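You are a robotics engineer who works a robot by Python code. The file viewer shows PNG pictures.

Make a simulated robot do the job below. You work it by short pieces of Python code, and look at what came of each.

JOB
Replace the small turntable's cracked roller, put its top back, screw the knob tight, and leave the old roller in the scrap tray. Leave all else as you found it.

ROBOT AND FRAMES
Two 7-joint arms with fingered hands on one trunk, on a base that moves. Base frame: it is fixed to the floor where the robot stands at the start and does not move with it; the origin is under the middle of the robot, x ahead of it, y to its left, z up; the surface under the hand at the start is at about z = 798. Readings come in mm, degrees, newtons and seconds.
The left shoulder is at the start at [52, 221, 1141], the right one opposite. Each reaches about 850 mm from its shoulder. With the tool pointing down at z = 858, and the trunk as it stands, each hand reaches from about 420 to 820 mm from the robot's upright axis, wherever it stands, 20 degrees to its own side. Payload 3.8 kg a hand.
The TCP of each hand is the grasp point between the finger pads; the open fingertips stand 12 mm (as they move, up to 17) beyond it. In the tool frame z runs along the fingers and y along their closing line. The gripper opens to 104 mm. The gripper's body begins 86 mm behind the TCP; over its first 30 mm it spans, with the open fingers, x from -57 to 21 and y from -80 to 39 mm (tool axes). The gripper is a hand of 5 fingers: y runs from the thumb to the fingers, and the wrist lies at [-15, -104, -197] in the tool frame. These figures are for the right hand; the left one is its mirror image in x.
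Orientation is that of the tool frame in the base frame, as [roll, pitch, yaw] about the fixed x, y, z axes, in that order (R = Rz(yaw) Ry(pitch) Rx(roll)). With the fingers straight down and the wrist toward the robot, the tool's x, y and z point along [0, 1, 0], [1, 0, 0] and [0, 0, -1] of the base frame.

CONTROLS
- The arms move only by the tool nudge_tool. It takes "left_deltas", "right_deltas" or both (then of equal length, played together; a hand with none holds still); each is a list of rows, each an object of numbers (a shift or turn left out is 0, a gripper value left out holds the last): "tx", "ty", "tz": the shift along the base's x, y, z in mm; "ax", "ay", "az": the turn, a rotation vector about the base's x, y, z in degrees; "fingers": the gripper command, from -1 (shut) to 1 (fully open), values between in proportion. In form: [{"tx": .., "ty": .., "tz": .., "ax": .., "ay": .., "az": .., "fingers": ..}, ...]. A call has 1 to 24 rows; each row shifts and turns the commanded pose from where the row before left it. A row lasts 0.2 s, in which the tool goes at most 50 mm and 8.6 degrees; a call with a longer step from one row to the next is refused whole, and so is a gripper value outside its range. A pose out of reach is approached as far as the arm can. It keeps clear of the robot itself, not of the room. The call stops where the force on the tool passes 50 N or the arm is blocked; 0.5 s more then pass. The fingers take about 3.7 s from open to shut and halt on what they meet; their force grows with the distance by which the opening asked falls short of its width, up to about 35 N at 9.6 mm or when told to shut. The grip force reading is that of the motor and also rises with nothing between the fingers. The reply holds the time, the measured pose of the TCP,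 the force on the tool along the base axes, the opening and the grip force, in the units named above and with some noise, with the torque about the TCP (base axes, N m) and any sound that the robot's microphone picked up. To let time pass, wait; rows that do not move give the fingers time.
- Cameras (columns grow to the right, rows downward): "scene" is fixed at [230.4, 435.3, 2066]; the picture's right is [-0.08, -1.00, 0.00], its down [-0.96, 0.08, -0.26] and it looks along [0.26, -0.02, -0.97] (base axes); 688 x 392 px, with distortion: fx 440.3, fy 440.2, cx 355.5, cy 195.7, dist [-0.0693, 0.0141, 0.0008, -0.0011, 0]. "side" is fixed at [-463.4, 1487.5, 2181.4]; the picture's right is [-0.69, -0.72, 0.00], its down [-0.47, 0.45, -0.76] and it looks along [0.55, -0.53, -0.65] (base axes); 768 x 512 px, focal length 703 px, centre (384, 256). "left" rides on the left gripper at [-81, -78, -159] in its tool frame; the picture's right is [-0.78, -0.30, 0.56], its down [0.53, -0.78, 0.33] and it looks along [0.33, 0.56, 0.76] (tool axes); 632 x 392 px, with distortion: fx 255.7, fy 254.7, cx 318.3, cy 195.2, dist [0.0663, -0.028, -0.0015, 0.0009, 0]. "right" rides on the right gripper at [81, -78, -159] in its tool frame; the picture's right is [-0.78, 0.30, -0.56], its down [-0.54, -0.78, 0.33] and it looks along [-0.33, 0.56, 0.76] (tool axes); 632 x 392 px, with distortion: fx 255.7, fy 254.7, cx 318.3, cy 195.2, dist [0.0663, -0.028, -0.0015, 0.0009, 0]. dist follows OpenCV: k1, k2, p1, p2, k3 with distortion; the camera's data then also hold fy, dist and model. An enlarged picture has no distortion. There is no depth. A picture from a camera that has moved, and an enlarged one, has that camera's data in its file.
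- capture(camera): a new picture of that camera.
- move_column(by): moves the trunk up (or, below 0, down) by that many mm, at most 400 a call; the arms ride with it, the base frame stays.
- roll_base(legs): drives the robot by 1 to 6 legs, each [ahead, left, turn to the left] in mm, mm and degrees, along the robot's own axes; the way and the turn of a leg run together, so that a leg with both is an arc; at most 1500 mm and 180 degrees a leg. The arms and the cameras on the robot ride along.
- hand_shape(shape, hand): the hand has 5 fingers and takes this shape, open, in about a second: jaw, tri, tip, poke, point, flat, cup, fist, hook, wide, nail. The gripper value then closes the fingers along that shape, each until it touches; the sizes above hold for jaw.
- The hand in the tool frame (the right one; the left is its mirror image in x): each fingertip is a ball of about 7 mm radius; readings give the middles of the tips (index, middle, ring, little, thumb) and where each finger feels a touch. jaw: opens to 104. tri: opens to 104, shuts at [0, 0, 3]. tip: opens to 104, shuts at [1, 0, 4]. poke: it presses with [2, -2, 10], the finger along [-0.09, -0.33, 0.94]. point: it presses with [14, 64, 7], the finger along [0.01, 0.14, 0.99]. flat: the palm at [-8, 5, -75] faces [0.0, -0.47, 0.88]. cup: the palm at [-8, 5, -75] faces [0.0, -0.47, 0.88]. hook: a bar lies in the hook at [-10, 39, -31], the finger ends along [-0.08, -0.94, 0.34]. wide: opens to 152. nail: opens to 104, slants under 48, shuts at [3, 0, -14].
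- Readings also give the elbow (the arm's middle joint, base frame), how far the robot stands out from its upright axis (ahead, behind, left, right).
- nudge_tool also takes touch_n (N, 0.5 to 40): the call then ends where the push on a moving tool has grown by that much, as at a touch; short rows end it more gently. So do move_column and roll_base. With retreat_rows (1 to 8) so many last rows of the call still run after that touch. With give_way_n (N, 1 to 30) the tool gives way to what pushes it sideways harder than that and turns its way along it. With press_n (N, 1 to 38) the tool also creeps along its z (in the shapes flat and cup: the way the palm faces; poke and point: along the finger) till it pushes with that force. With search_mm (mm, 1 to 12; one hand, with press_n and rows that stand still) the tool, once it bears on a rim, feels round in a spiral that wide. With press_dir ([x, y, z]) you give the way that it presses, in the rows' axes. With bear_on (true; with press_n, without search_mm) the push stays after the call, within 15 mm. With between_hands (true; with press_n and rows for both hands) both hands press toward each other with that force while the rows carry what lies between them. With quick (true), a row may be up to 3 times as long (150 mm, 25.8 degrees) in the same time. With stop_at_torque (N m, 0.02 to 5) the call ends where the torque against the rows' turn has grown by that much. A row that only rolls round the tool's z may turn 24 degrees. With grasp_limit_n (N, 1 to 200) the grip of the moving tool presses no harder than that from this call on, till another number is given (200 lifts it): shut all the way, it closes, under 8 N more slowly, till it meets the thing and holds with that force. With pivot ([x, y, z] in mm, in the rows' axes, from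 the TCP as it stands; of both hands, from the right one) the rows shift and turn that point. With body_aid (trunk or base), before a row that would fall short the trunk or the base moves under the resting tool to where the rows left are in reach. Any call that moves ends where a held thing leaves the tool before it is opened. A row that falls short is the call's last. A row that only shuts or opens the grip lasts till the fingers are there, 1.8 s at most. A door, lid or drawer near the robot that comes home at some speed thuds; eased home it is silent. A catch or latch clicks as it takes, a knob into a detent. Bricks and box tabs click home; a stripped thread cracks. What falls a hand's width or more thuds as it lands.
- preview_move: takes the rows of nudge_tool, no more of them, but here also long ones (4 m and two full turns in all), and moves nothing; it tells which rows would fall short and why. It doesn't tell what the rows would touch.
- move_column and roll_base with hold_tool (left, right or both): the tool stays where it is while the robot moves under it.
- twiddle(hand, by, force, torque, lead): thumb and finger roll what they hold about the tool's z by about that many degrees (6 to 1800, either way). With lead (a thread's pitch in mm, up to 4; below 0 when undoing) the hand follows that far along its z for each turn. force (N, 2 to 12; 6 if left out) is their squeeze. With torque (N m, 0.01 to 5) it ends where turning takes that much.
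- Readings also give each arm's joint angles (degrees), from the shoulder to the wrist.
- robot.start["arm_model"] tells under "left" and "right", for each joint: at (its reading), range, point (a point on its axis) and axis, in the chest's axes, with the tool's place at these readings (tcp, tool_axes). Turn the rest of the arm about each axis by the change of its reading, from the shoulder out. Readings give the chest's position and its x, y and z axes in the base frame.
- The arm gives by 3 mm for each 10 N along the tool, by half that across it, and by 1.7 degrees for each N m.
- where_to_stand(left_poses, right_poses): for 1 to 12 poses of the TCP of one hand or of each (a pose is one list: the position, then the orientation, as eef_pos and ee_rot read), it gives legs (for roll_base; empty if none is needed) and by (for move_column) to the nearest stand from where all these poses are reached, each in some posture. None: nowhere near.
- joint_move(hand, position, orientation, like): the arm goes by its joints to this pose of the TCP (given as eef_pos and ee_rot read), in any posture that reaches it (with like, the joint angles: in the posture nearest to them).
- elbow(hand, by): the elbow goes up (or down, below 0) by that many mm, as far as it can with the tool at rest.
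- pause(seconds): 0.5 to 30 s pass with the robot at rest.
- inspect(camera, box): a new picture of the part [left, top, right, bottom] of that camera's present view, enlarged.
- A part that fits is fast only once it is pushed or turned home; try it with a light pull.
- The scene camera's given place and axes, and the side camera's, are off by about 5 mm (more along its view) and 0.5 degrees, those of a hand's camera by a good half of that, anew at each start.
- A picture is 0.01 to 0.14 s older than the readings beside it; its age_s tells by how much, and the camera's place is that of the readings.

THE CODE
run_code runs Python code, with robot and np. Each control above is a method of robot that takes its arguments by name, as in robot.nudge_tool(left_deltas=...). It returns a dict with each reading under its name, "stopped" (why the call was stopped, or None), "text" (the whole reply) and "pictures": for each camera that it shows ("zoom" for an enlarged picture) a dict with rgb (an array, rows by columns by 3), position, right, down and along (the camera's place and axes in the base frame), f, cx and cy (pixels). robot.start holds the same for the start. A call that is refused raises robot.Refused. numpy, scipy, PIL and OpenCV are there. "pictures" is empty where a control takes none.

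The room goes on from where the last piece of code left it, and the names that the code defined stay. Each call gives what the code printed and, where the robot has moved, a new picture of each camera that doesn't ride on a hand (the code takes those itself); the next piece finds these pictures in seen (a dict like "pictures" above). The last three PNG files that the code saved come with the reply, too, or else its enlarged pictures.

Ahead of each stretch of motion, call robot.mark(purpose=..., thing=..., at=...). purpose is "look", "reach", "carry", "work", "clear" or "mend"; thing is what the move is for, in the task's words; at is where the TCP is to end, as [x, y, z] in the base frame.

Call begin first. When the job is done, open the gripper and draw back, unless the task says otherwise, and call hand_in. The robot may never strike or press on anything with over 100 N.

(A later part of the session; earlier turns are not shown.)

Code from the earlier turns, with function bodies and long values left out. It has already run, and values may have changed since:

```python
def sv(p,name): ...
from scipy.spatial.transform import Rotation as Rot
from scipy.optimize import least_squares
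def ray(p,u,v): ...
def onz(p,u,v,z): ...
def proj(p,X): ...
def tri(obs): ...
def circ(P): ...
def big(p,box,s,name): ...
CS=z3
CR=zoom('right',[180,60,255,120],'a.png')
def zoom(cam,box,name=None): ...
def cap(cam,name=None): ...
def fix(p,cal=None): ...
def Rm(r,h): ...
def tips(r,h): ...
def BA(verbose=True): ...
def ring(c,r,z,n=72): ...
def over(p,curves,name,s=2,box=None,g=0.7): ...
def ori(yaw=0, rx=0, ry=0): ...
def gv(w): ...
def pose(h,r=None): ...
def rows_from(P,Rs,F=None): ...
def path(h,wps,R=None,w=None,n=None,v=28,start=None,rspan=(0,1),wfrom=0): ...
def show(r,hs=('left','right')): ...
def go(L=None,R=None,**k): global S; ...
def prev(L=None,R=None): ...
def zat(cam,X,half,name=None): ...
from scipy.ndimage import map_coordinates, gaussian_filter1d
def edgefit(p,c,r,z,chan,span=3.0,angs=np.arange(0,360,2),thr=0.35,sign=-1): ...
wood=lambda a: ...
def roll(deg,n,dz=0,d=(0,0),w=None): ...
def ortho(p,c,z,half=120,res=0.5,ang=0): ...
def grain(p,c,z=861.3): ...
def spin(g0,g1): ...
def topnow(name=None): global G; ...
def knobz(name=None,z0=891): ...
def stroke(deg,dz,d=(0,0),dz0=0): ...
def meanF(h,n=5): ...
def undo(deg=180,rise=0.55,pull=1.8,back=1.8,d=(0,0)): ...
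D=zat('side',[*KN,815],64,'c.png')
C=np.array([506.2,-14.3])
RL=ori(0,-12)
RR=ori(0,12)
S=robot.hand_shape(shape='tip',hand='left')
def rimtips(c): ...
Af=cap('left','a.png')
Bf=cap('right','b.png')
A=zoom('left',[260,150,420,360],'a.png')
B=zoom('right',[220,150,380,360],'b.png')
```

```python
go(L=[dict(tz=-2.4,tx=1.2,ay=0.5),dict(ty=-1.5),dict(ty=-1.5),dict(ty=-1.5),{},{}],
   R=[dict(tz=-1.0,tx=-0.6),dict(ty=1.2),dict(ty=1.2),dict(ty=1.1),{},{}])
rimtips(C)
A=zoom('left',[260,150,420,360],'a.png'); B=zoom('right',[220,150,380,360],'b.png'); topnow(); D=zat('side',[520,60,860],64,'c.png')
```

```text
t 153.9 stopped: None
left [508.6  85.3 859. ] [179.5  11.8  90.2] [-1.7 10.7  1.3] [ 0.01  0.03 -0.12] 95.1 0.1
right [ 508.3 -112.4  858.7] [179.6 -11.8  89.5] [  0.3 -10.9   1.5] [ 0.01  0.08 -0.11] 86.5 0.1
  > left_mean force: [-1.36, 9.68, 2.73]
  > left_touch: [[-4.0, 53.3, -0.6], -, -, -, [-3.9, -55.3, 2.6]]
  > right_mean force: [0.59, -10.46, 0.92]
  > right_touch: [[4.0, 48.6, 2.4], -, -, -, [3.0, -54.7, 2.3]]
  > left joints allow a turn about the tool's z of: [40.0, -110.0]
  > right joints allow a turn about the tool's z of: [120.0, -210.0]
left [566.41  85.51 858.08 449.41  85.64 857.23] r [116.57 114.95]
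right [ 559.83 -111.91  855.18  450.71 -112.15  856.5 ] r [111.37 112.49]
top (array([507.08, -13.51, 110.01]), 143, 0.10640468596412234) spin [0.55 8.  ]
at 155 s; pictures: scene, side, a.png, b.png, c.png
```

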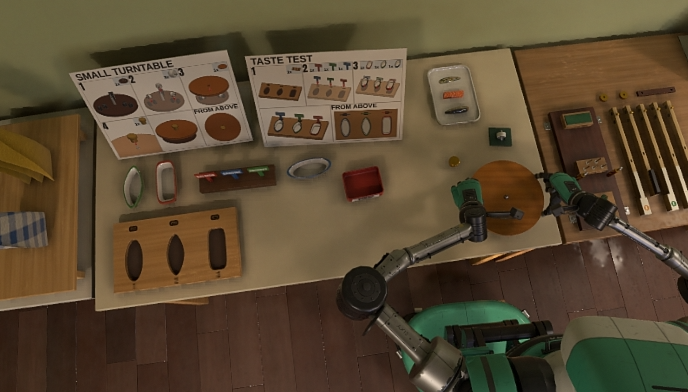

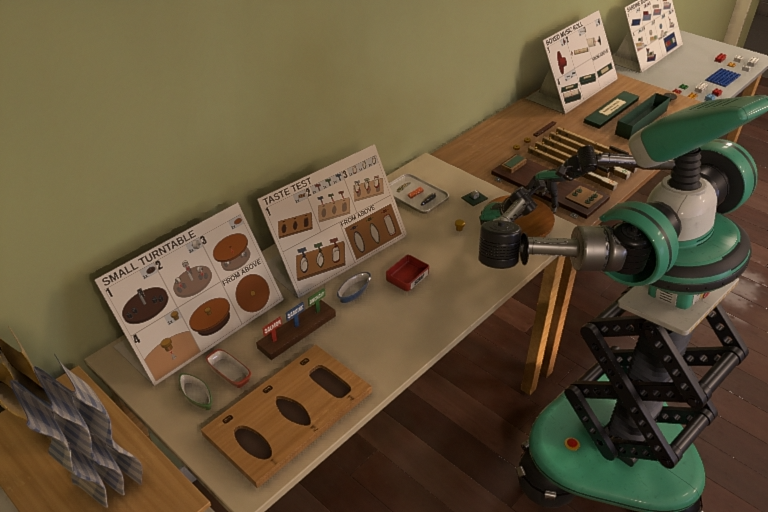

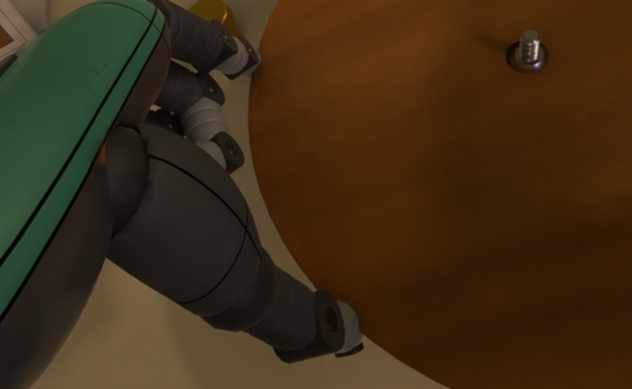

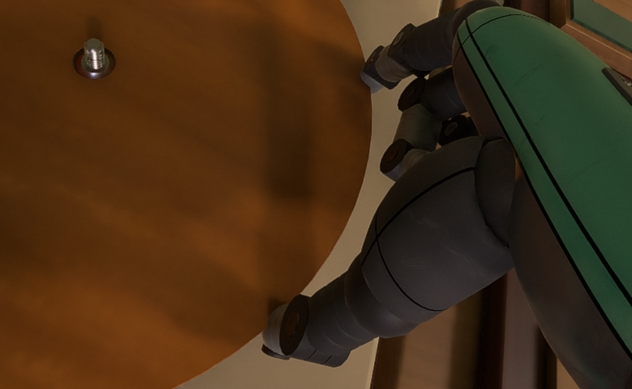

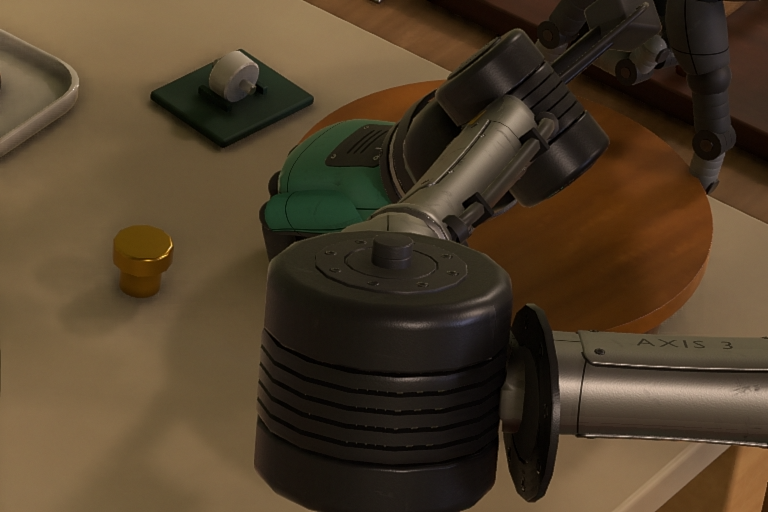

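```python
TP=np.array([445,262.]); S_sq=S; A_sq=A; B_sq=B
robot.mark(purpose='carry',thing='top',at=[445,361,808])
zs=(1.5,2.5,3,3,3)
go(L=[dict(tz=z,ty=-0.15) for z in zs],R=[dict(tz=z,ty=0.15) for z in zs])
A=zoom('left',[260,150,420,360],'a.png'); B=zoom('right',[220,150,380,360],'b.png'); D=zat('side',[520,20,850],64,'c.png')
```

```text
t 156.6 stopped: None
left [509.6  82.5 869.4] [179.5  11.8  90.3] [-1.6 10.7 -2. ] [-0.03 -0.08 -0.03] 94.4 0.1
right [ 508.5 -113.2  872.5] [180.  -11.7  89.3] [  0.2 -12.   -2.1] [-0.04  0.08 -0.22] 86.0 0.1
  > left_touch: [[-4.2, 55.9, 1.0], -, -, -, [-1.7, -55.0, 1.8]]
  > right_touch: [[4.2, 49.4, 3.2], -, -, -, [3.2, -54.0, 1.9]]
  > left joints allow a turn about the tool's z of: [40.0, -110.0]
  > right joints allow a turn about the tool's z of: [110.0, -220.0]
at 157 s; pictures: scene, side, a.png, b.png, c.png
```

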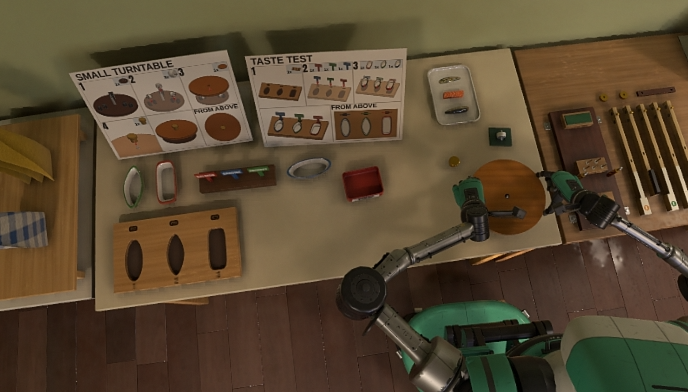

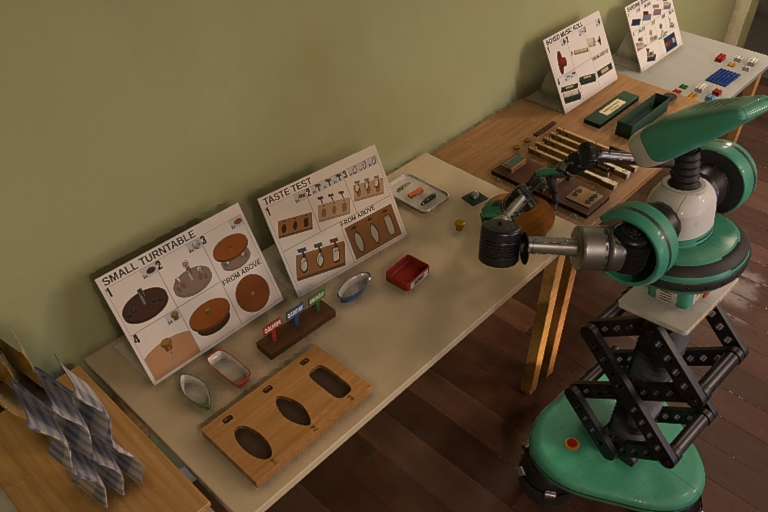

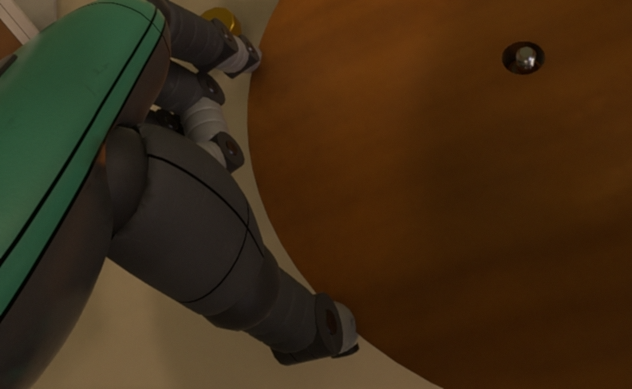

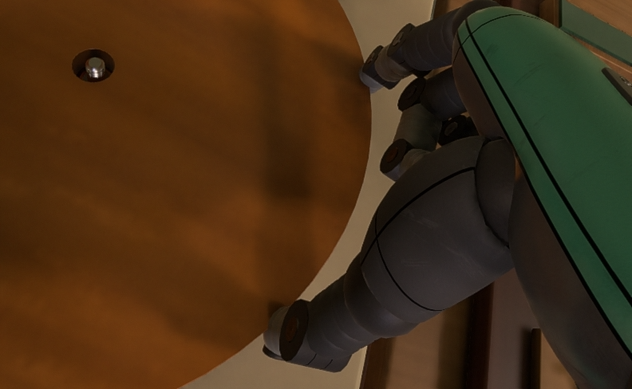

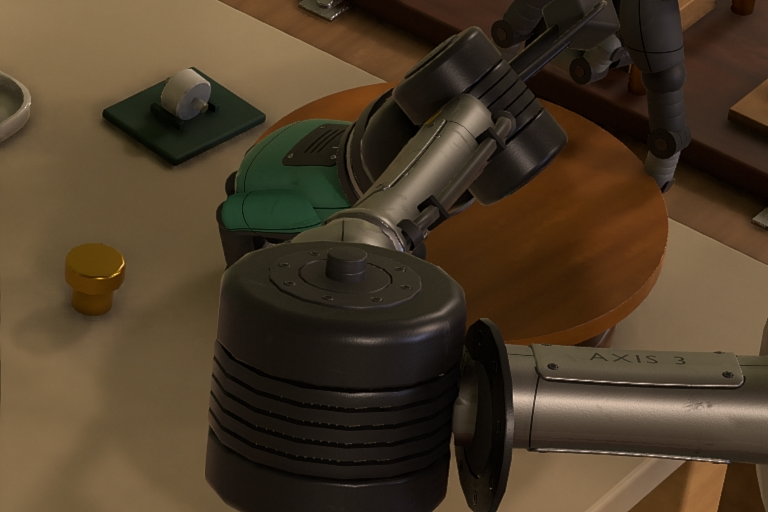

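```python
def relpath(wps,n):
    return path('left',wps,start=(np.zeros(3),Rot.identity()),n=n)
d=TP-np.array([508,-15.])
rows=[dict(tz=z) for z in (5,7,7)]+relpath([[d[0]*0.08,d[1]*0.08,9],[d[0]*0.5,d[1]*0.5,12],[d[0]*0.9,d[1]*0.9,0],[d[0],d[1],-36],[d[0],d[1],-70]],20)
t=robot.preview_move(left_deltas=rows,right_deltas=rows)['text']; print(t)
if t.startswith('every row'):
    go(L=rows,R=rows); rimtips(TP)
    A=zoom('left',[260,150,420,360],'a.png'); B=zoom('right',[220,150,380,360],'b.png'); G=zat('scene',[505,-12,835],60,'c.png')
```

```text
every row is in reach
left fingertips at the last pose, as now bent (base frame): [[506.0, 357.0, 820.0], [441.0, 375.0, 865.0], [438.0, 393.0, 869.0], [437.0, 406.0, 873.0], [388.0, 359.0, 818.0]]
right fingertips at the last pose, as now bent (base frame): [[496.0, 171.0, 818.0], [440.0, 150.0, 865.0], [436.0, 133.0, 870.0], [436.0, 121.0, 874.0], [386.0, 168.0, 820.0]]
t 164.3 stopped: None
left [445.8 362.4 818.7] [179.4  11.9  89.8] [-1.1  9.7 -2.4] [ 0.02 -0.09 -0.19] 94.9 0.1
right [444.9 165.2 820.5] [179.9 -11.7  89.5] [  0.8 -10.3  -1.8] [-0.03  0.11 -0.11] 87.4 0.0
  > left_touch: [[-4.0, 57.2, 1.8], -, -, -, [-2.4, -56.2, 1.6]]
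  > right_touch: [[5.3, 49.2, 1.7], -, -, -, [3.5, -54.3, 1.8]]
  > left joints allow a turn about the tool's z of: [0.0, -150.0]
  > right joints allow a turn about the tool's z of: [80.0, -170.0]
left [506.11 362.6  818.24 387.32 363.96 816.87] r [117.71 117.14]
right [496.82 166.64 816.8  387.3  165.38 818.59] r [108.53 112.53]
at 165 s; pictures: scene, side, a.png, b.png, c.png
```

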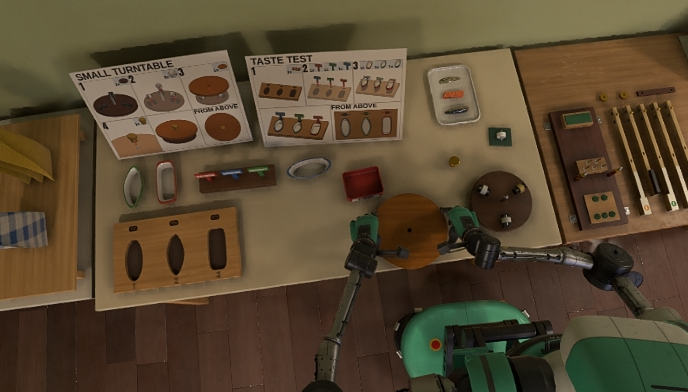

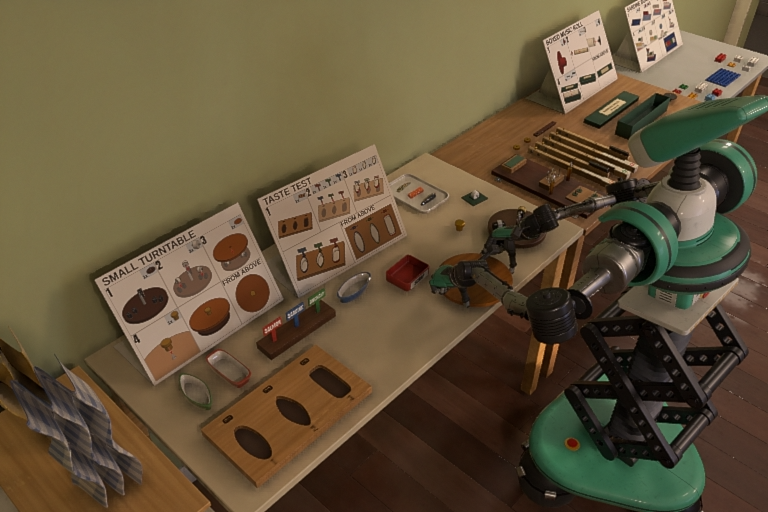

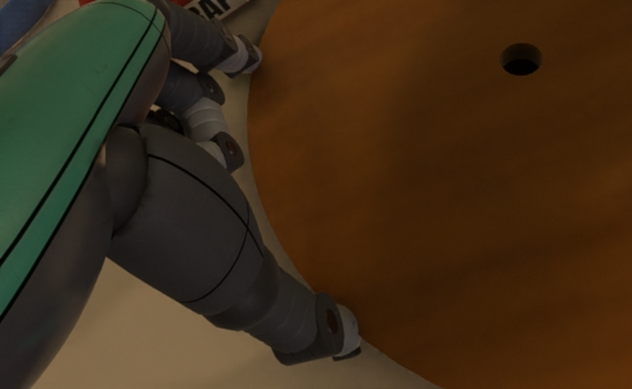

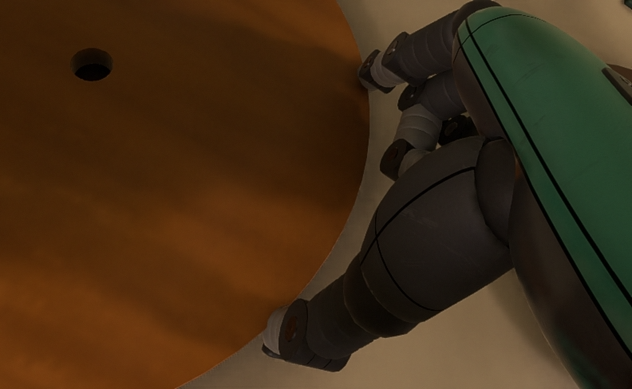

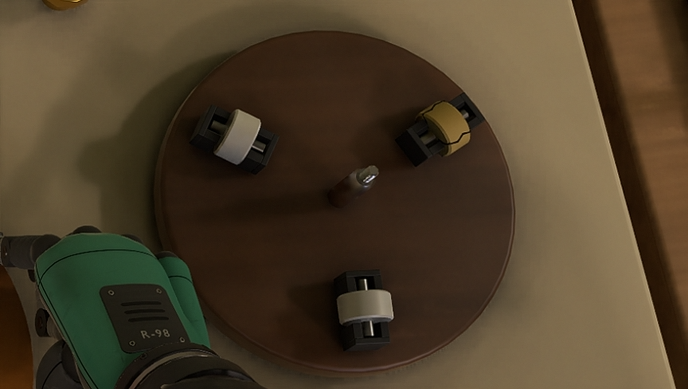

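```python
G_base=G
go(L=[dict(tz=-z) for z in (3,3,2.5,2,1.5,1.5,1.5)],R=[dict(tz=-z) for z in (4,3.5,2.5,2,1.5,1.5,1.5)],touch_n=3); rimtips(TP)
RO=np.array([538,-68,836])
F1=zat('scene',RO,30,'a.png'); F2=zat('side',[506,-14,830],45,'b.png'); B=zoom('right',[220,150,380,360],'c.png')
```

```text
t 167.8 stopped: stopped in row 3 (left hand): the force on the tool changed by as much as was asked; the commanded pose now lies on the row's line, as far along as the tool got
left [445.6 359.5 818.8] [178.6  11.7  89.1] [-0.9  6.2 -0.3] [ 0.03 -0.23 -0.25] 94.3 0.1
right [445.  164.8 816.6] [179.5 -11.6  89.3] [ 1.2 -6.3 -1.3] [-0.01 -0.04 -0.06] 87.0 0.0
  > left_touch: [[-0.7, 59.2, 7.1], -, -, -, [-1.9, -55.4, 2.1]]
  > right_touch: [[5.5, 48.5, 4.2], -, -, -, [5.6, -54.6, 2.3]]
  > left joints allow a turn about the tool's z of: [0.0, -150.0]
  > right joints allow a turn about the tool's z of: [80.0, -170.0]
  > stopped in row 3 (left hand): the force on the tool changed by as much as was asked; the commanded pose now lies on the row's line, as far along as the tool got
left [505.2  356.89 818.59 387.77 362.09 816.09] r [112.37 115.3 ]
right [496.95 165.98 813.25 387.74 167.33 814.63] r [109.18 110.63]
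at 168 s; pictures: scene, side, a.png, b.png, c.png
```

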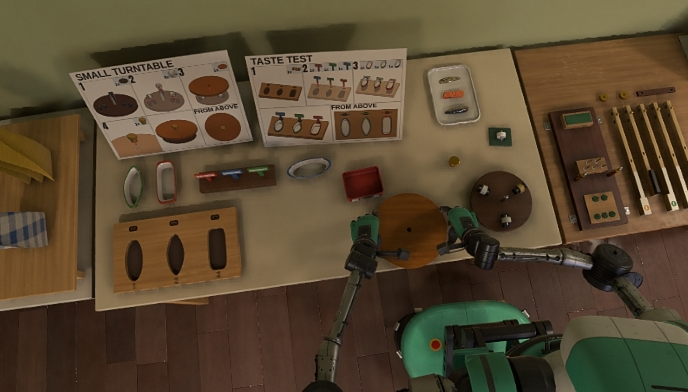

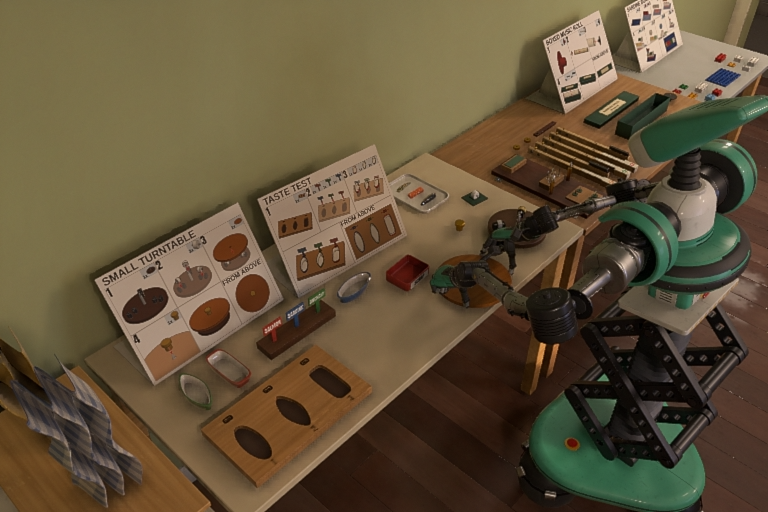

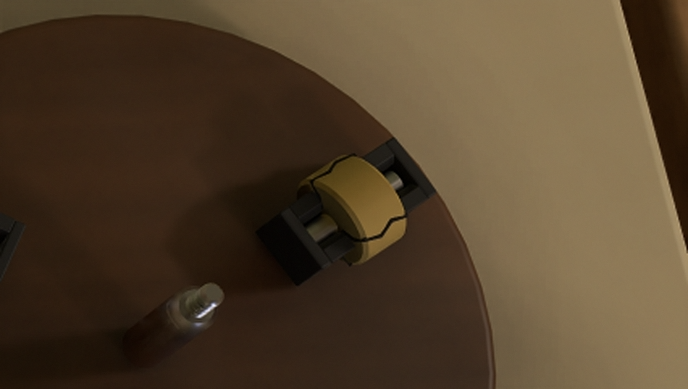

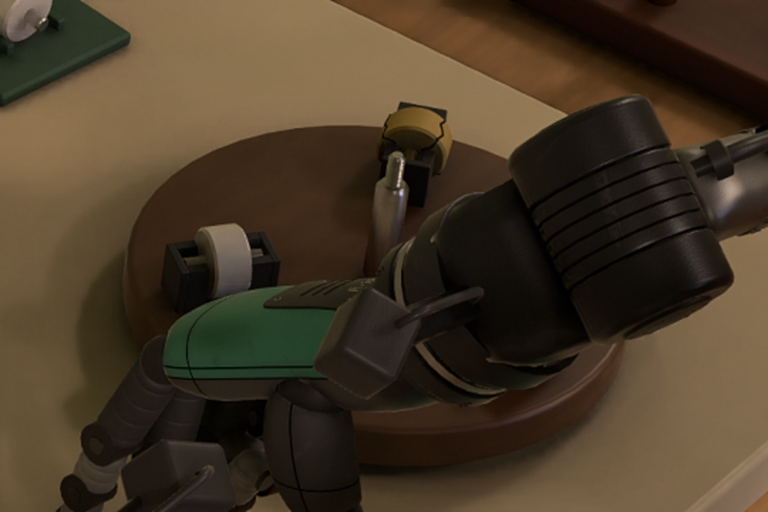

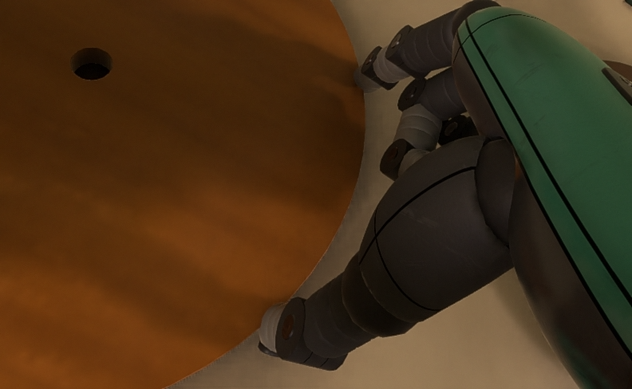

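```python
print(S['text'])
A=zoom('left',[260,150,420,360],'a.png'); D=zat('side',[445,300,815],64,'b.png'); G=zat('scene',[445,262,815],80,'c.png')
Af=cap('left');Bf=cap('right')
for z in (810,814,818): print(z,edgefit(Af,TP,110,z,wood,span=5),edgefit(Bf,TP,110,z,wood,span=5),edgefit(G,TP,110,z,wood,span=5),edgefit(D,TP,110,z,wood,span=5,angs=np.arange(230,380,2)))
```

```text
clock: 167.8
left_eef_pos: [445.6, 359.5, 818.8]
left_ee_rot: [178.6, 11.7, 89.1]
left_wrist_force: [-0.9, 6.2, -0.3]
left_ft_torque: [0.03, -0.23, -0.25]
left_grip_width: 94.3
left_gripper_force: 0.1
left_shape: tip
left_fingertips: [[-1.6, 59.6, 2.0], [9.2, -3.9, -46.9], [25.0, -7.7, -54.6], [36.1, -8.0, -61.7], [2.2, -57.9, 0.9]]
left_touch: [[-0.7, 59.2, 7.1], -, -, -, [-1.9, -55.4, 2.1]]
left_joint angles: [99.1, 96.2, -114.4, 118.3, 66.6, -30.2, 35.3]
left_elbow: [47.5, 515.0, 1127.5]
right_eef_pos: [445.0, 164.8, 816.6]
right_ee_rot: [179.5, -11.6, 89.3]
right_wrist_force: [1.2, -6.3, -1.3]
right_ft_torque: [-0.01, -0.04, -0.06]
right_grip_width: 87.0
right_gripper_force: 0.0
right_shape: tip
right_fingertips: [[1.1, 51.9, 4.1], [-9.2, -4.0, -46.4], [-25.3, -7.2, -54.3], [-36.3, -7.8, -62.5], [1.4, -57.3, 1.8]]
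right_touch: [[5.5, 48.5, 4.2], -, -, -, [5.6, -54.6, 2.3]]
right_joint angles: [58.2, 3.1, -76.7, 96.0, 13.9, -86.9, 85.2]
right_elbow: [279.6, -210.5, 956.2]
left joints allow a turn about the tool's z of: [0.0, -150.0]
right joints allow a turn about the tool's z of: [80.0, -170.0]
trunk travel left (down, up): [-220.0, 237.0]
robot x, y, heading: [0.6, -1.8, -0.1]
stands out: [515.0, 316.0, 578.0, 300.0]
chest position: [12.8, 0.1, 1146.9]
chest axes: [[0.9891, 0.0, -0.1474], [0.0, 1.0, -0.0001], [0.1474, 0.0001, 0.9891]]
stopped in row 3 (left hand): the force on the tool changed by as much as was asked; the commanded pose now lies on the row's line, as far along as the tool got
810 (array([446.83, 263.72, 112.03]), 76, 0.3146925367373896) (array([447.41, 266.32, 110.91]), 88, 0.16559558827997733) (array([447.02, 265.07, 109.92]), 141, 0.18615403679405063) (array([445.38, 262.79, 111.41]), 71, 0.2202272513639798)
814 (array([446.49, 266.9 , 109.3 ]), 99, 0.3354350654803113) (array([444.27, 266.7 , 110.17]), 114, 0.25108884875808) (array([446.33, 265.72, 109.6 ]), 143, 0.19643248897391175) (array([442.66, 266.34, 111.14]), 68, 0.18715024388490775)
818 (array([444.43, 269.13, 105.9 ]), 65, 0.12552296435711696) (array([442.15, 265.65, 108.01]), 73, 0.3884386468192673) (array([444.87, 266.78, 110.04]), 145, 0.5464283950236393) (array([441.01, 270.18, 109.99]), 24, 0.19397768675182903)
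at 171 s; pictures: a.png, b.png, c.png
```

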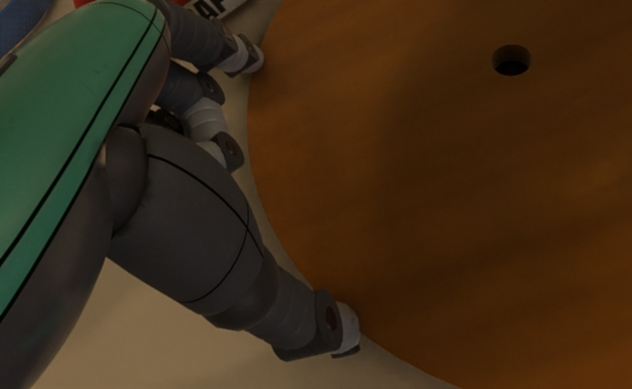

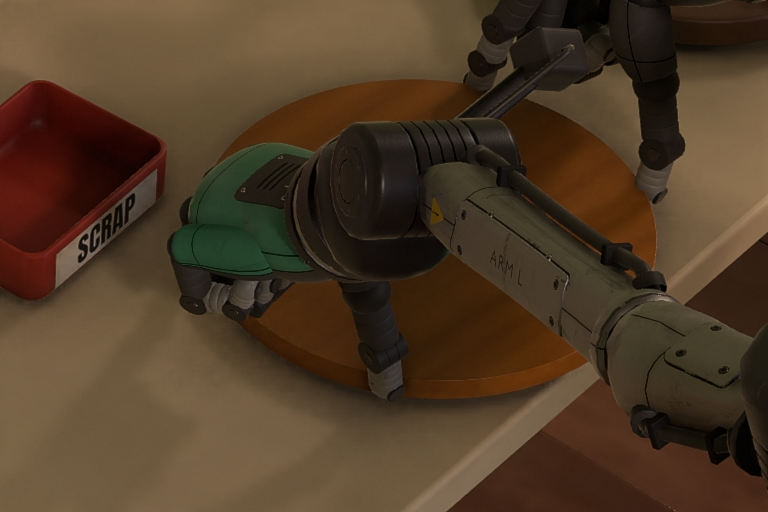

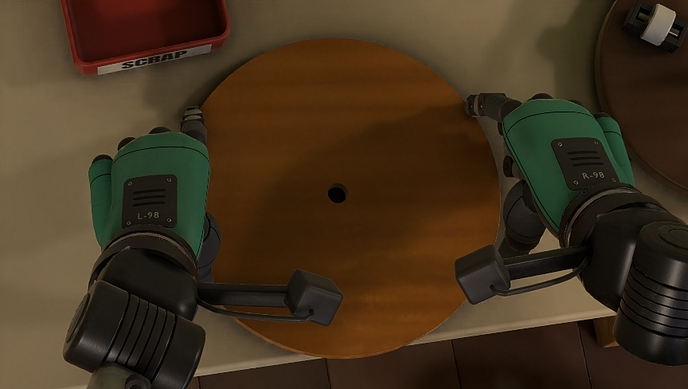

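```python
def edgepx(p,c,r,z,chan,span=6.0,angs=np.arange(0,360,2),thr=0.4):
    q=fix(p); im=chan(np.asarray(p['rgb']).astype(float)); H,Wd=im.shape; P=[];G_=[]
    rr=np.arange(r-span,r+span,0.05)
    for a in np.radians(angs):
        X=np.c_[c[0]+rr*np.cos(a),c[1]+rr*np.sin(a),np.full(len(rr),z)]; uv=proj(q,X)
        if uv.min()<2 or uv[:,0].max()>Wd-3 or uv[:,1].max()>H-3: continue
        if (q['position'][:2]-X[len(X)//2,:2])@[np.cos(a),np.sin(a)]>0: continue  # only upper-edge silhouettes
        g=-gaussian_filter1d(map_coordinates(im,[uv[:,1],uv[:,0]],order=1),6,order=1,mode='nearest'); i=np.argmax(g)
        P.append(X[i]);G_.append(g[i])
    P=np.array(P);G_=np.array(G_);P=P[G_>thr*np.percentile(G_,85)]
    return q['position'],P-q['position']
def disc3d(ps,c,z):
    R_=[edgepx(p,c,110,z,wood) for p in ps]
    def res(x):
        n=np.array([-x[3],-x[4],1]);out=[]
        for o,d in R_:
            X=o+d*(((x[:3]-o)@n)/(d@n))[:,None]; out.append(np.linalg.norm(X-x[:3],axis=1)-109.8)
        return np.concatenate(out)
    s=least_squares(res,[c[0],c[1],z,0,0],loss='soft_l1',f_scale=0.3); s=least_squares(res,s.x,loss='cauchy',f_scale=0.3)
    print('disc centre',s.x[:3],'rise over 110 mm in x,y',s.x[3:]*110,'res',np.median(np.abs(s.fun))); return s.x
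disc3d([Af,Bf,G,D],[446,266],814)
```

```text
disc centre [446.94 266.13 815.53] rise over 110 mm in x,y [-4.16  0.29] res 0.2509808107652276
at 171 s; pictures: none, as the robot has not moved
```

```python
go(L=[dict(tz=-1.7,ay=-0.4)]*4,R=[dict(tz=-1.6,ay=-0.4)]*4); rimtips(TP)
robot.mark(purpose='clear',thing='top',at=[445,372,825])
go(L=[dict(ty=3),dict(ty=4,tz=1),dict(ty=3,tz=8)],R=[dict(ty=-3),dict(ty=-4,tz=1),dict(ty=-2,tz=8)])
D=zat('side',[445,300,815],64,'b.png'); G=zat('scene',[445,262,815],80,'c.png'); Af=cap('left');Bf=cap('right')
top_rest=disc3d([Af,Bf,G,D],[446,266],810)
```

```text
t 174.7 stopped: None
left [445.1 359.6 815.5] [177.3  11.7  89.2] [-3.1  8.1  5.7] [ 0.03 -0.14 -0.31] 95.6 0.1
right [446.5 165.7 812.6] [178.  -11.9  90.1] [ 2.8 -8.7  1.5] [ 0.01  0.   -0.09] 85.6 0.0
  > left_touch: [[-0.9, 59.0, 5.7], -, -, -, [-1.2, -54.7, 1.9]]
  > right_touch: [[3.7, 50.4, 4.3], -, -, -, [5.6, -52.9, 2.5]]
  > left joints allow a turn about the tool's z of: [0.0, -140.0]
  > right joints allow a turn about the tool's z of: [50.0, -170.0]
left [506.58 359.44 817.4  386.44 362.54 811.42] r [115.27 116.35]
right [498.82 165.93 810.   390.1  166.57 808.95] r [110.12 110.09]
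t 175.7 stopped: None
left [444.8 367.1 821.2] [177.8  12.   89.6] [-0.1  1.   0.5] [-0.04  0.02 -0.02] 91.0 0.0
right [444.3 160.7 821.1] [178.  -12.2  90.4] [-0.1 -0.8  0.9] [ 0.   -0.05 -0.01] 87.2 0.1
  > left_touch: [-, -, -, -, [-6.1, -55.1, 8.5]]
  > right_touch: [[3.4, 42.9, 12.2], -, -, -, -]
  > left joints allow a turn about the tool's z of: [0.0, -150.0]
  > right joints allow a turn about the tool's z of: [90.0, -180.0]
disc centre [445.37 266.36 812.11] rise over 110 mm in x,y [-0.8   0.27] res 0.32423749822649484
at 176 s; pictures: scene, side, b.png, c.png
```

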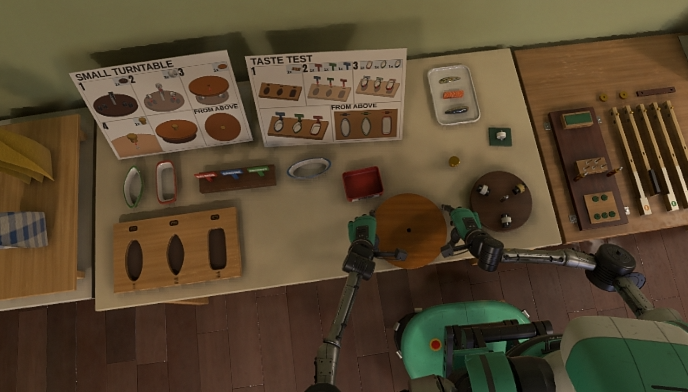

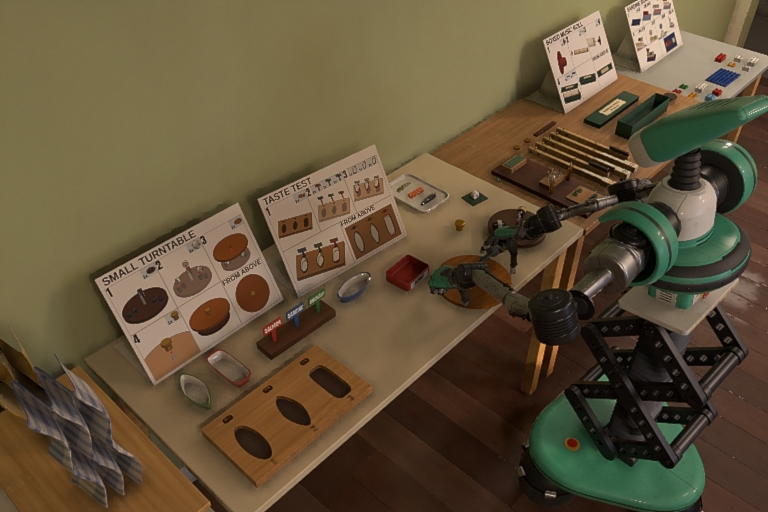

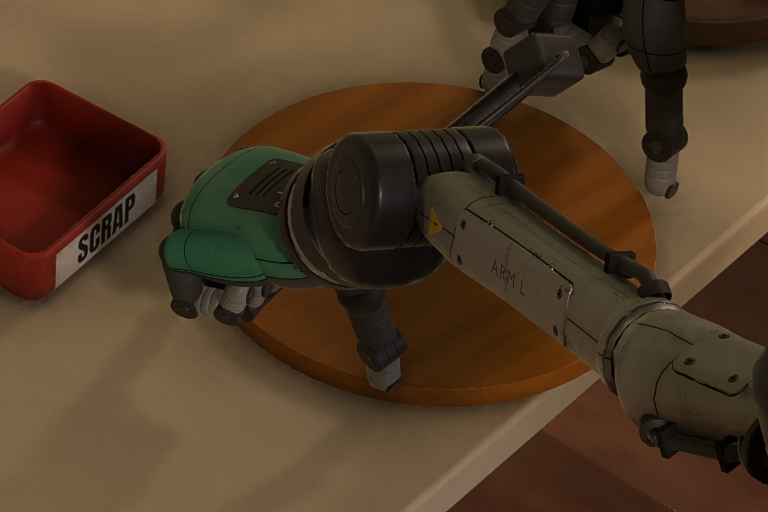

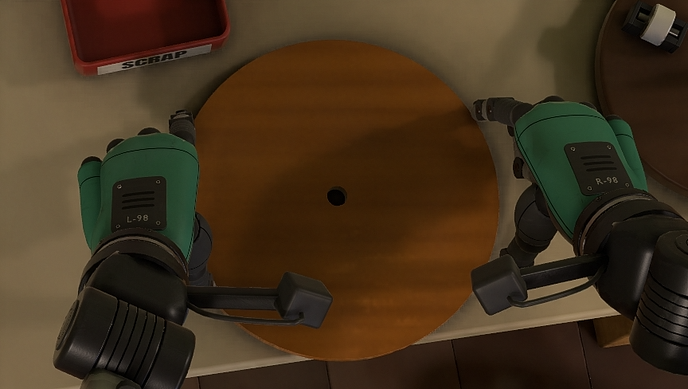

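```python
print(tri([(fix(F1),393,138),(fix(F2),398,101)]),tri([(fix(F1),436,192),(fix(F2),448,109)]),'stud',tri([(fix(F1),213,293),(fix(F2),398,157)]))
big(F1,(230,110,460,310),4,'a.png'); big(F2,(140,80,480,320),3,'b.png'); big(G_base,(170,80,500,370),3,'c.png')
```

```text
(array([552.27, -80.93, 841.02]), [0.6, 0.6]) (array([536.21, -89.35, 841.72]), [0.0, 0.0]) stud (array([506.89, -15.24, 873.6 ]), [0.1, 0.1])
at 176 s; pictures: a.png, b.png, c.png
```

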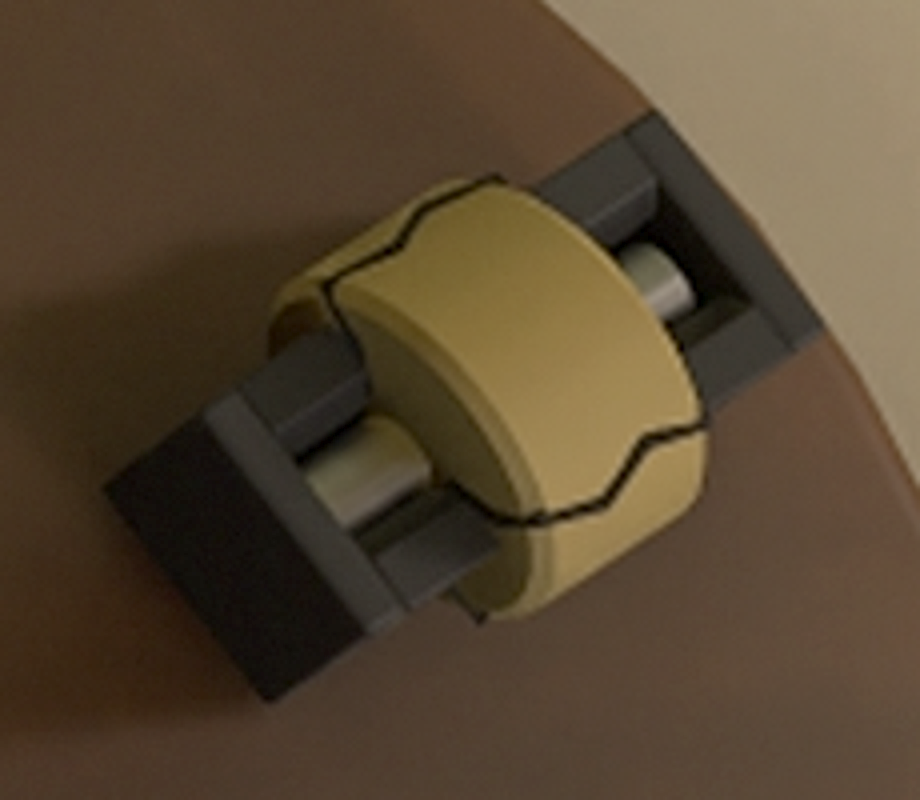

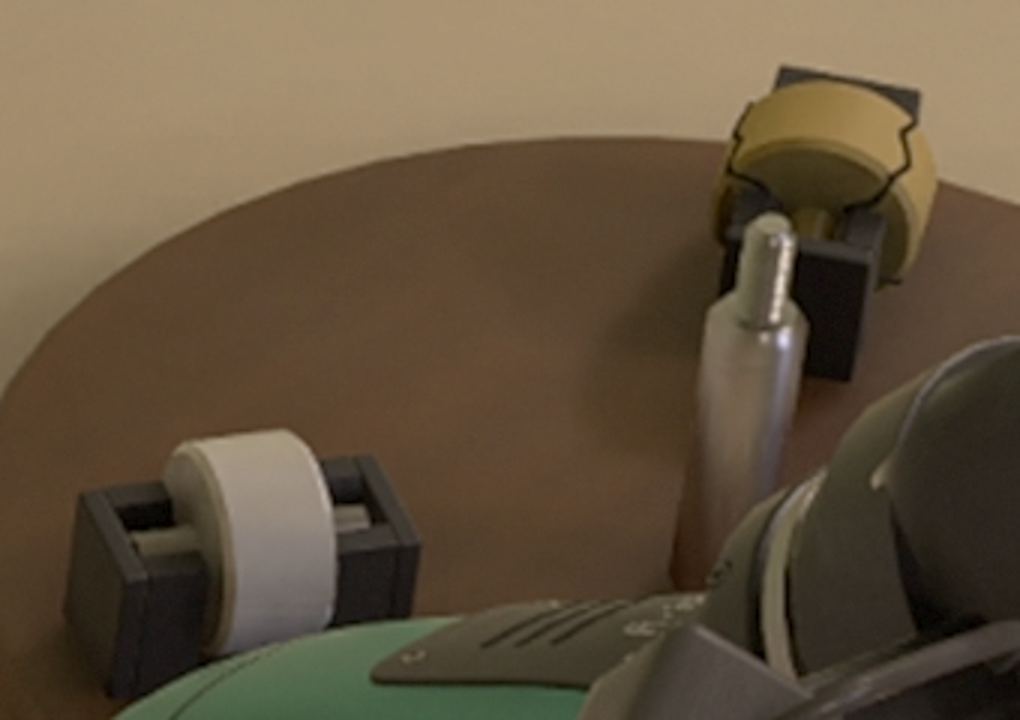

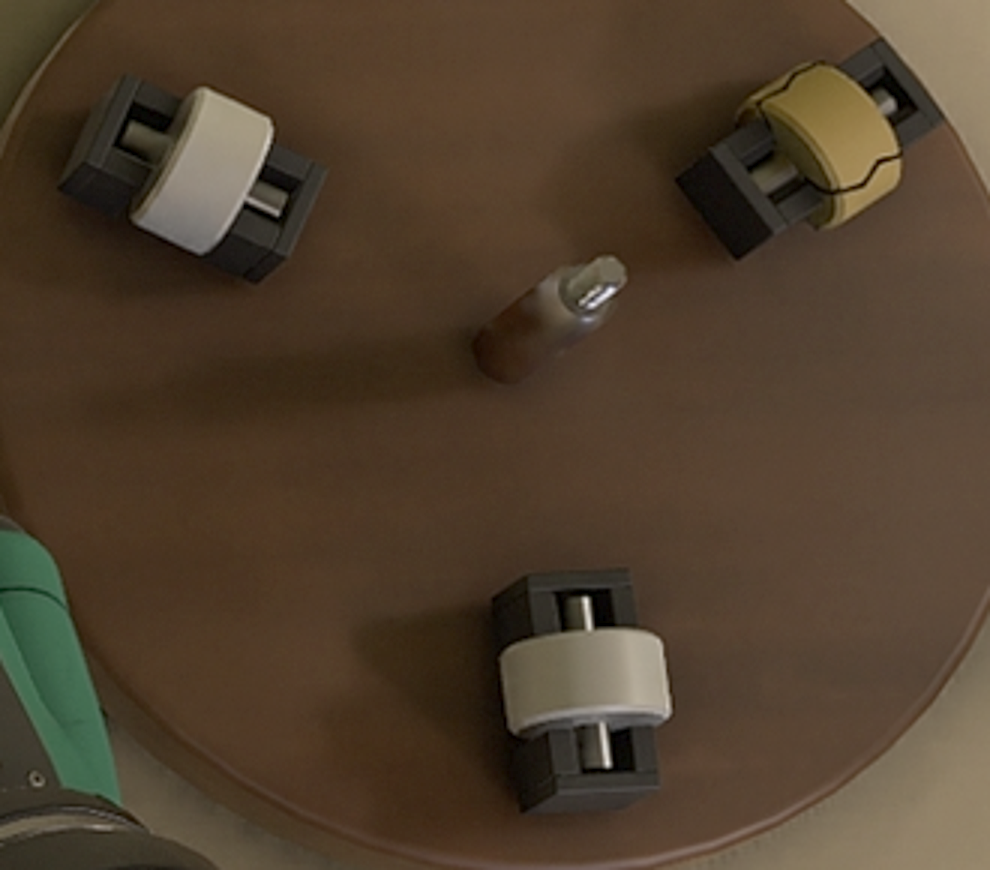

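```python
f=lambda u,v,z: onz(fix(F1),230+(u+.5)/4-.5,110+(v+.5)/4-.5,z)
Q=np.array([f(654,109,841.4),f(826,330,841.4),f(371,633,841.4),f(203,411,841.4)]); print(Q,Q.mean(0))
ax_=(Q[0]+Q[1]-Q[2]-Q[3])/2; print(np.linalg.norm(ax_),np.degrees(np.arctan2(ax_[1],ax_[0])))
d=Q.mean(0)[:2]-[506.9,-15.2]; print(np.linalg.norm(d),np.degrees(np.arctan2(d[1],d[0])))
print('inner wall',f(655,180,841.4),f(755,300,841.4),f(276,432,841.4),f(374,560,841.4))
def rollerpts(c,deg,r=13,w=6.5,al=15,ar=2.5):
    a=np.radians(deg); e=np.array([np.cos(a),np.sin(a),0]); t=np.array([-e[1],e[0],0]); th=np.linspace(0,2*np.pi,36)[:,None]
    ci=np.cos(th)*t+np.sin(th)*np.array([0,0,1]); c=np.array(c)
    return [c+e*w+r*ci,c-e*w+r*ci,(c+e*al+ar*ci)[::3],(c-e*al+ar*ci)[::3]]
RO=np.r_[Q.mean(0)[:2],836.3]
SP=np.array([712.2,-50.6,818])
over(F1,rollerpts(RO,-62),'a.png',4,(230,110,460,310)); over(CS,rollerpts(SP,-6.2),'b.png',4,(220,120,400,270)); over(CR,rollerpts(SP,-6.2),'c.png',4,(230,80,420,260))
print(robot.preview_move(left_deltas=path('left',[[450,350,880],[500,100,915],[RO[0],RO[1],885],[RO[0],RO[1],840]],ori(28),n=20),right_deltas=path('right',[[448,155,900],[560,-60,925],[620,-230,925]],ori(83.8),n=20))['text'])
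```

```text
[[551.97 -81.19 841.4 ]
 [536.25 -89.52 841.4 ]
 [518.7  -56.56 841.4 ]
 [534.35 -48.43 841.4 ]] [535.31 -68.92 841.4 ]
37.270102733840766 -61.84487432904989
60.77561073658396 -62.12551257906669
inner wall [547.21 -80.37 841.4 ] [538.64 -85.32 841.4 ] [532.54 -52.87 841.4 ] [523.51 -57.63 841.4 ]
every row is in reach
left fingertips at the last pose, as now bent (base frame): [[587.0, -42.0, 838.0], [529.0, -63.0, 887.0], [518.0, -50.0, 895.0], [512.0, -40.0, 902.0], [483.0, -97.0, 838.0]]
right fingertips at the last pose, as now bent (base frame): [[626.0, -173.0, 923.0], [628.0, -235.0, 972.0], [644.0, -241.0, 980.0], [655.0, -242.0, 987.0], [613.0, -289.0, 924.0]]
at 178 s; pictures: scene, side, a.png, b.png, c.png
```

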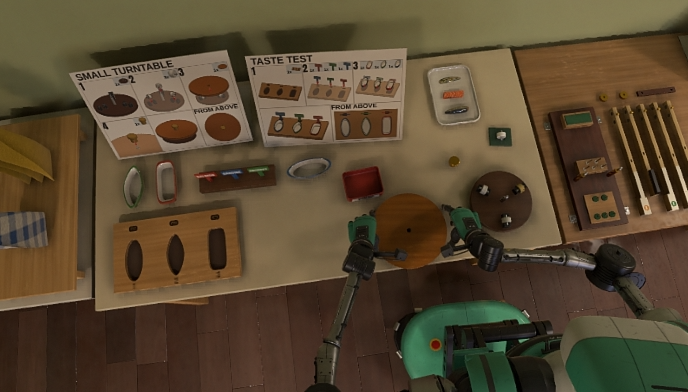

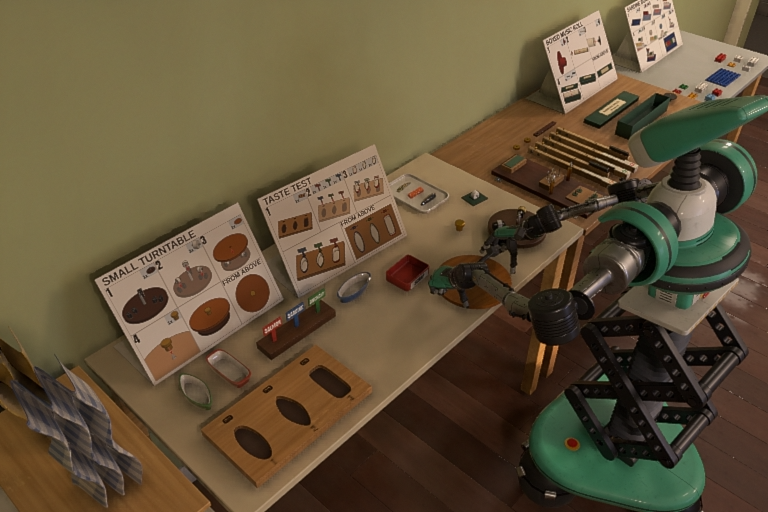

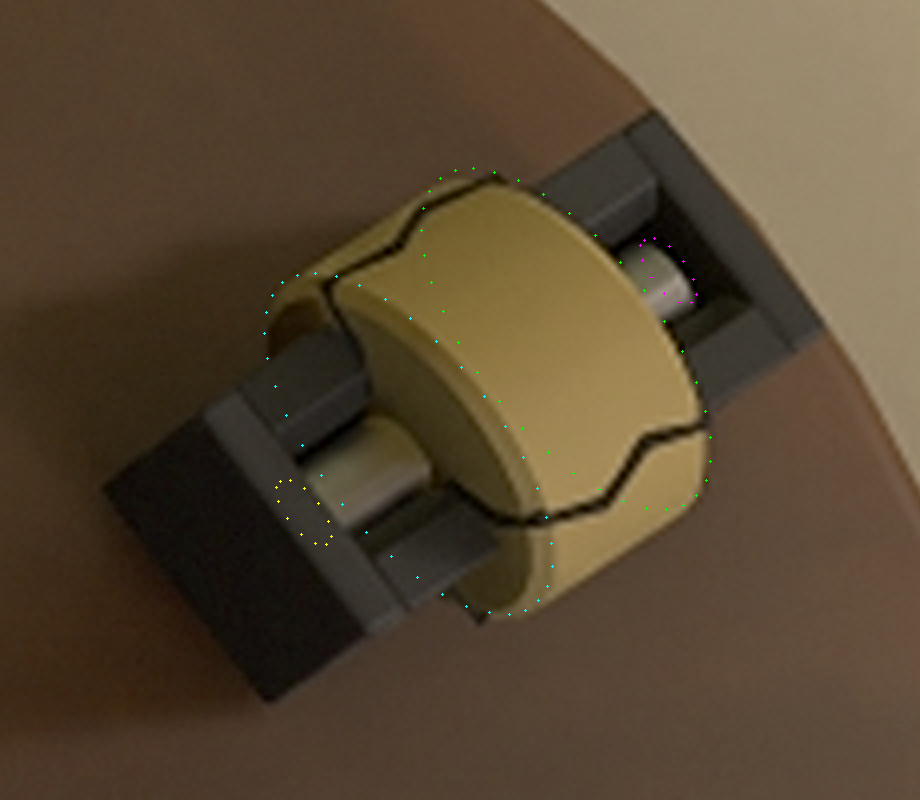

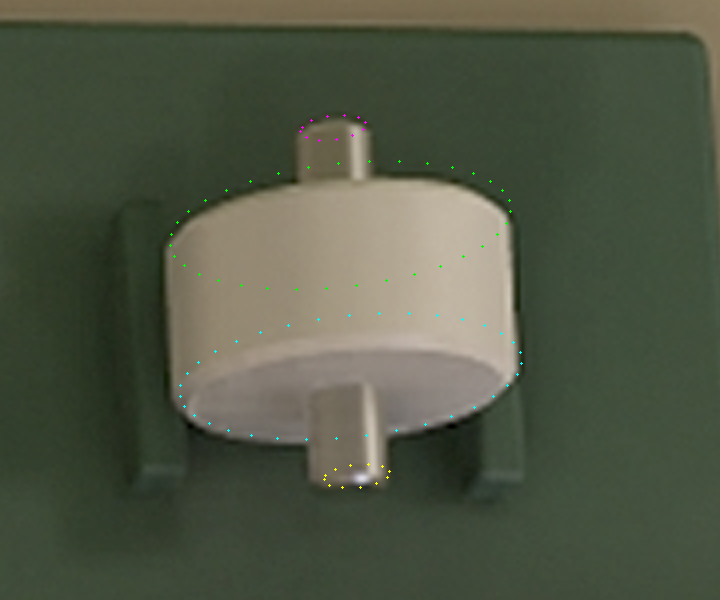

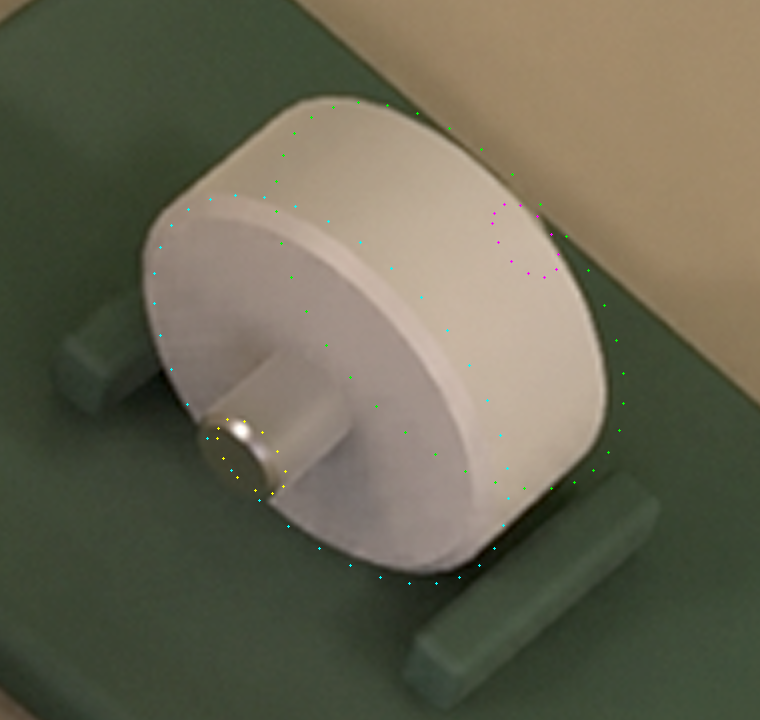

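```python
SP=np.array([711.5,-50.3,818])
BODY=[((86,-86,-170),28),((50,-92,-185),18),((-15,-104,-197),48),((-15,-135,-230),50),((-15,-60,-150),45),((-15,-15,-100),45),((-15,15,-55),42),((0,-40,-60),22),((0,-30,0),30),((0,30,0),30)]
def play(h,rows):
    p,r=pose(h);out=[]
    for x in rows:
        p=p+np.array([x.get(k,0) for k in('tx','ty','tz')]); r=Rot.from_rotvec([x.get(k,0) for k in('ax','ay','az')],degrees=True)*r; out.append((p,r))
    return out
def gap(L,R):
    P=np.array([b[0] for b in BODY],float);rad=np.array([b[1] for b in BODY]);o=[]
    for (pl_,rl),(pr_,rr) in zip(play('left',L),play('right',R)):
        a=pl_+rl.apply(P*[-1,1,1]);b=pr_+rr.apply(P); o.append(int((np.linalg.norm(a[:,None]-b[None],axis=2)-rad[:,None]-rad[None]).min()))
    return o
Rr=path('right',[[450,155,890],[560,0,925],[708,-95,885]],ori(83),w=40,n=16,rspan=(0.08,1))+[{}]*5
Lr=[dict(tz=z,ty=0.5) for z in(2,4,5,6,7)]
Lr+=path('left',[[455,335,890],[500,100,915],[530,-50,903],[RO[0],RO[1],872]],ori(28),w=40,n=16,start=play('left',Lr)[-1])
print(gap(Lr,Rr),max(np.linalg.norm([x.get(k,0) for k in('tx','ty','tz')]) for x in Lr+Rr),max(np.linalg.norm([x.get(k,0) for k in('ax','ay','az')]) for x in Lr+Rr))
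print(robot.preview_move(left_deltas=Lr+[dict(tz=-33)],right_deltas=Rr+[{}])['text'])
```

```text
[55, 61, 75, 89, 114, 139, 167, 193, 208, 209, 203, 192, 179, 165, 150, 132, 101, 81, 68, 61, 58] 44.55146407018582 7.353554768295328
right hand would fall short: row 15, 16 (row 15: the arm is stretched; short by 17.0 mm and 3.0 degrees; the last pose is in reach with the trunk moved by -100.0 mm; with body_aid the robot looks for a place from which the rows are in reach)
left fingertips at the last pose, as now bent (base frame): [[587.0, -42.0, 837.0], [528.0, -63.0, 886.0], [518.0, -50.0, 894.0], [511.0, -40.0, 901.0], [483.0, -97.0, 837.0]]
right fingertips at the last pose, as now bent (base frame): [[715.0, -38.0, 883.0], [716.0, -101.0, 932.0], [732.0, -107.0, 940.0], [743.0, -108.0, 947.0], [701.0, -154.0, 884.0]]
at 180 s; pictures: scene, side
```

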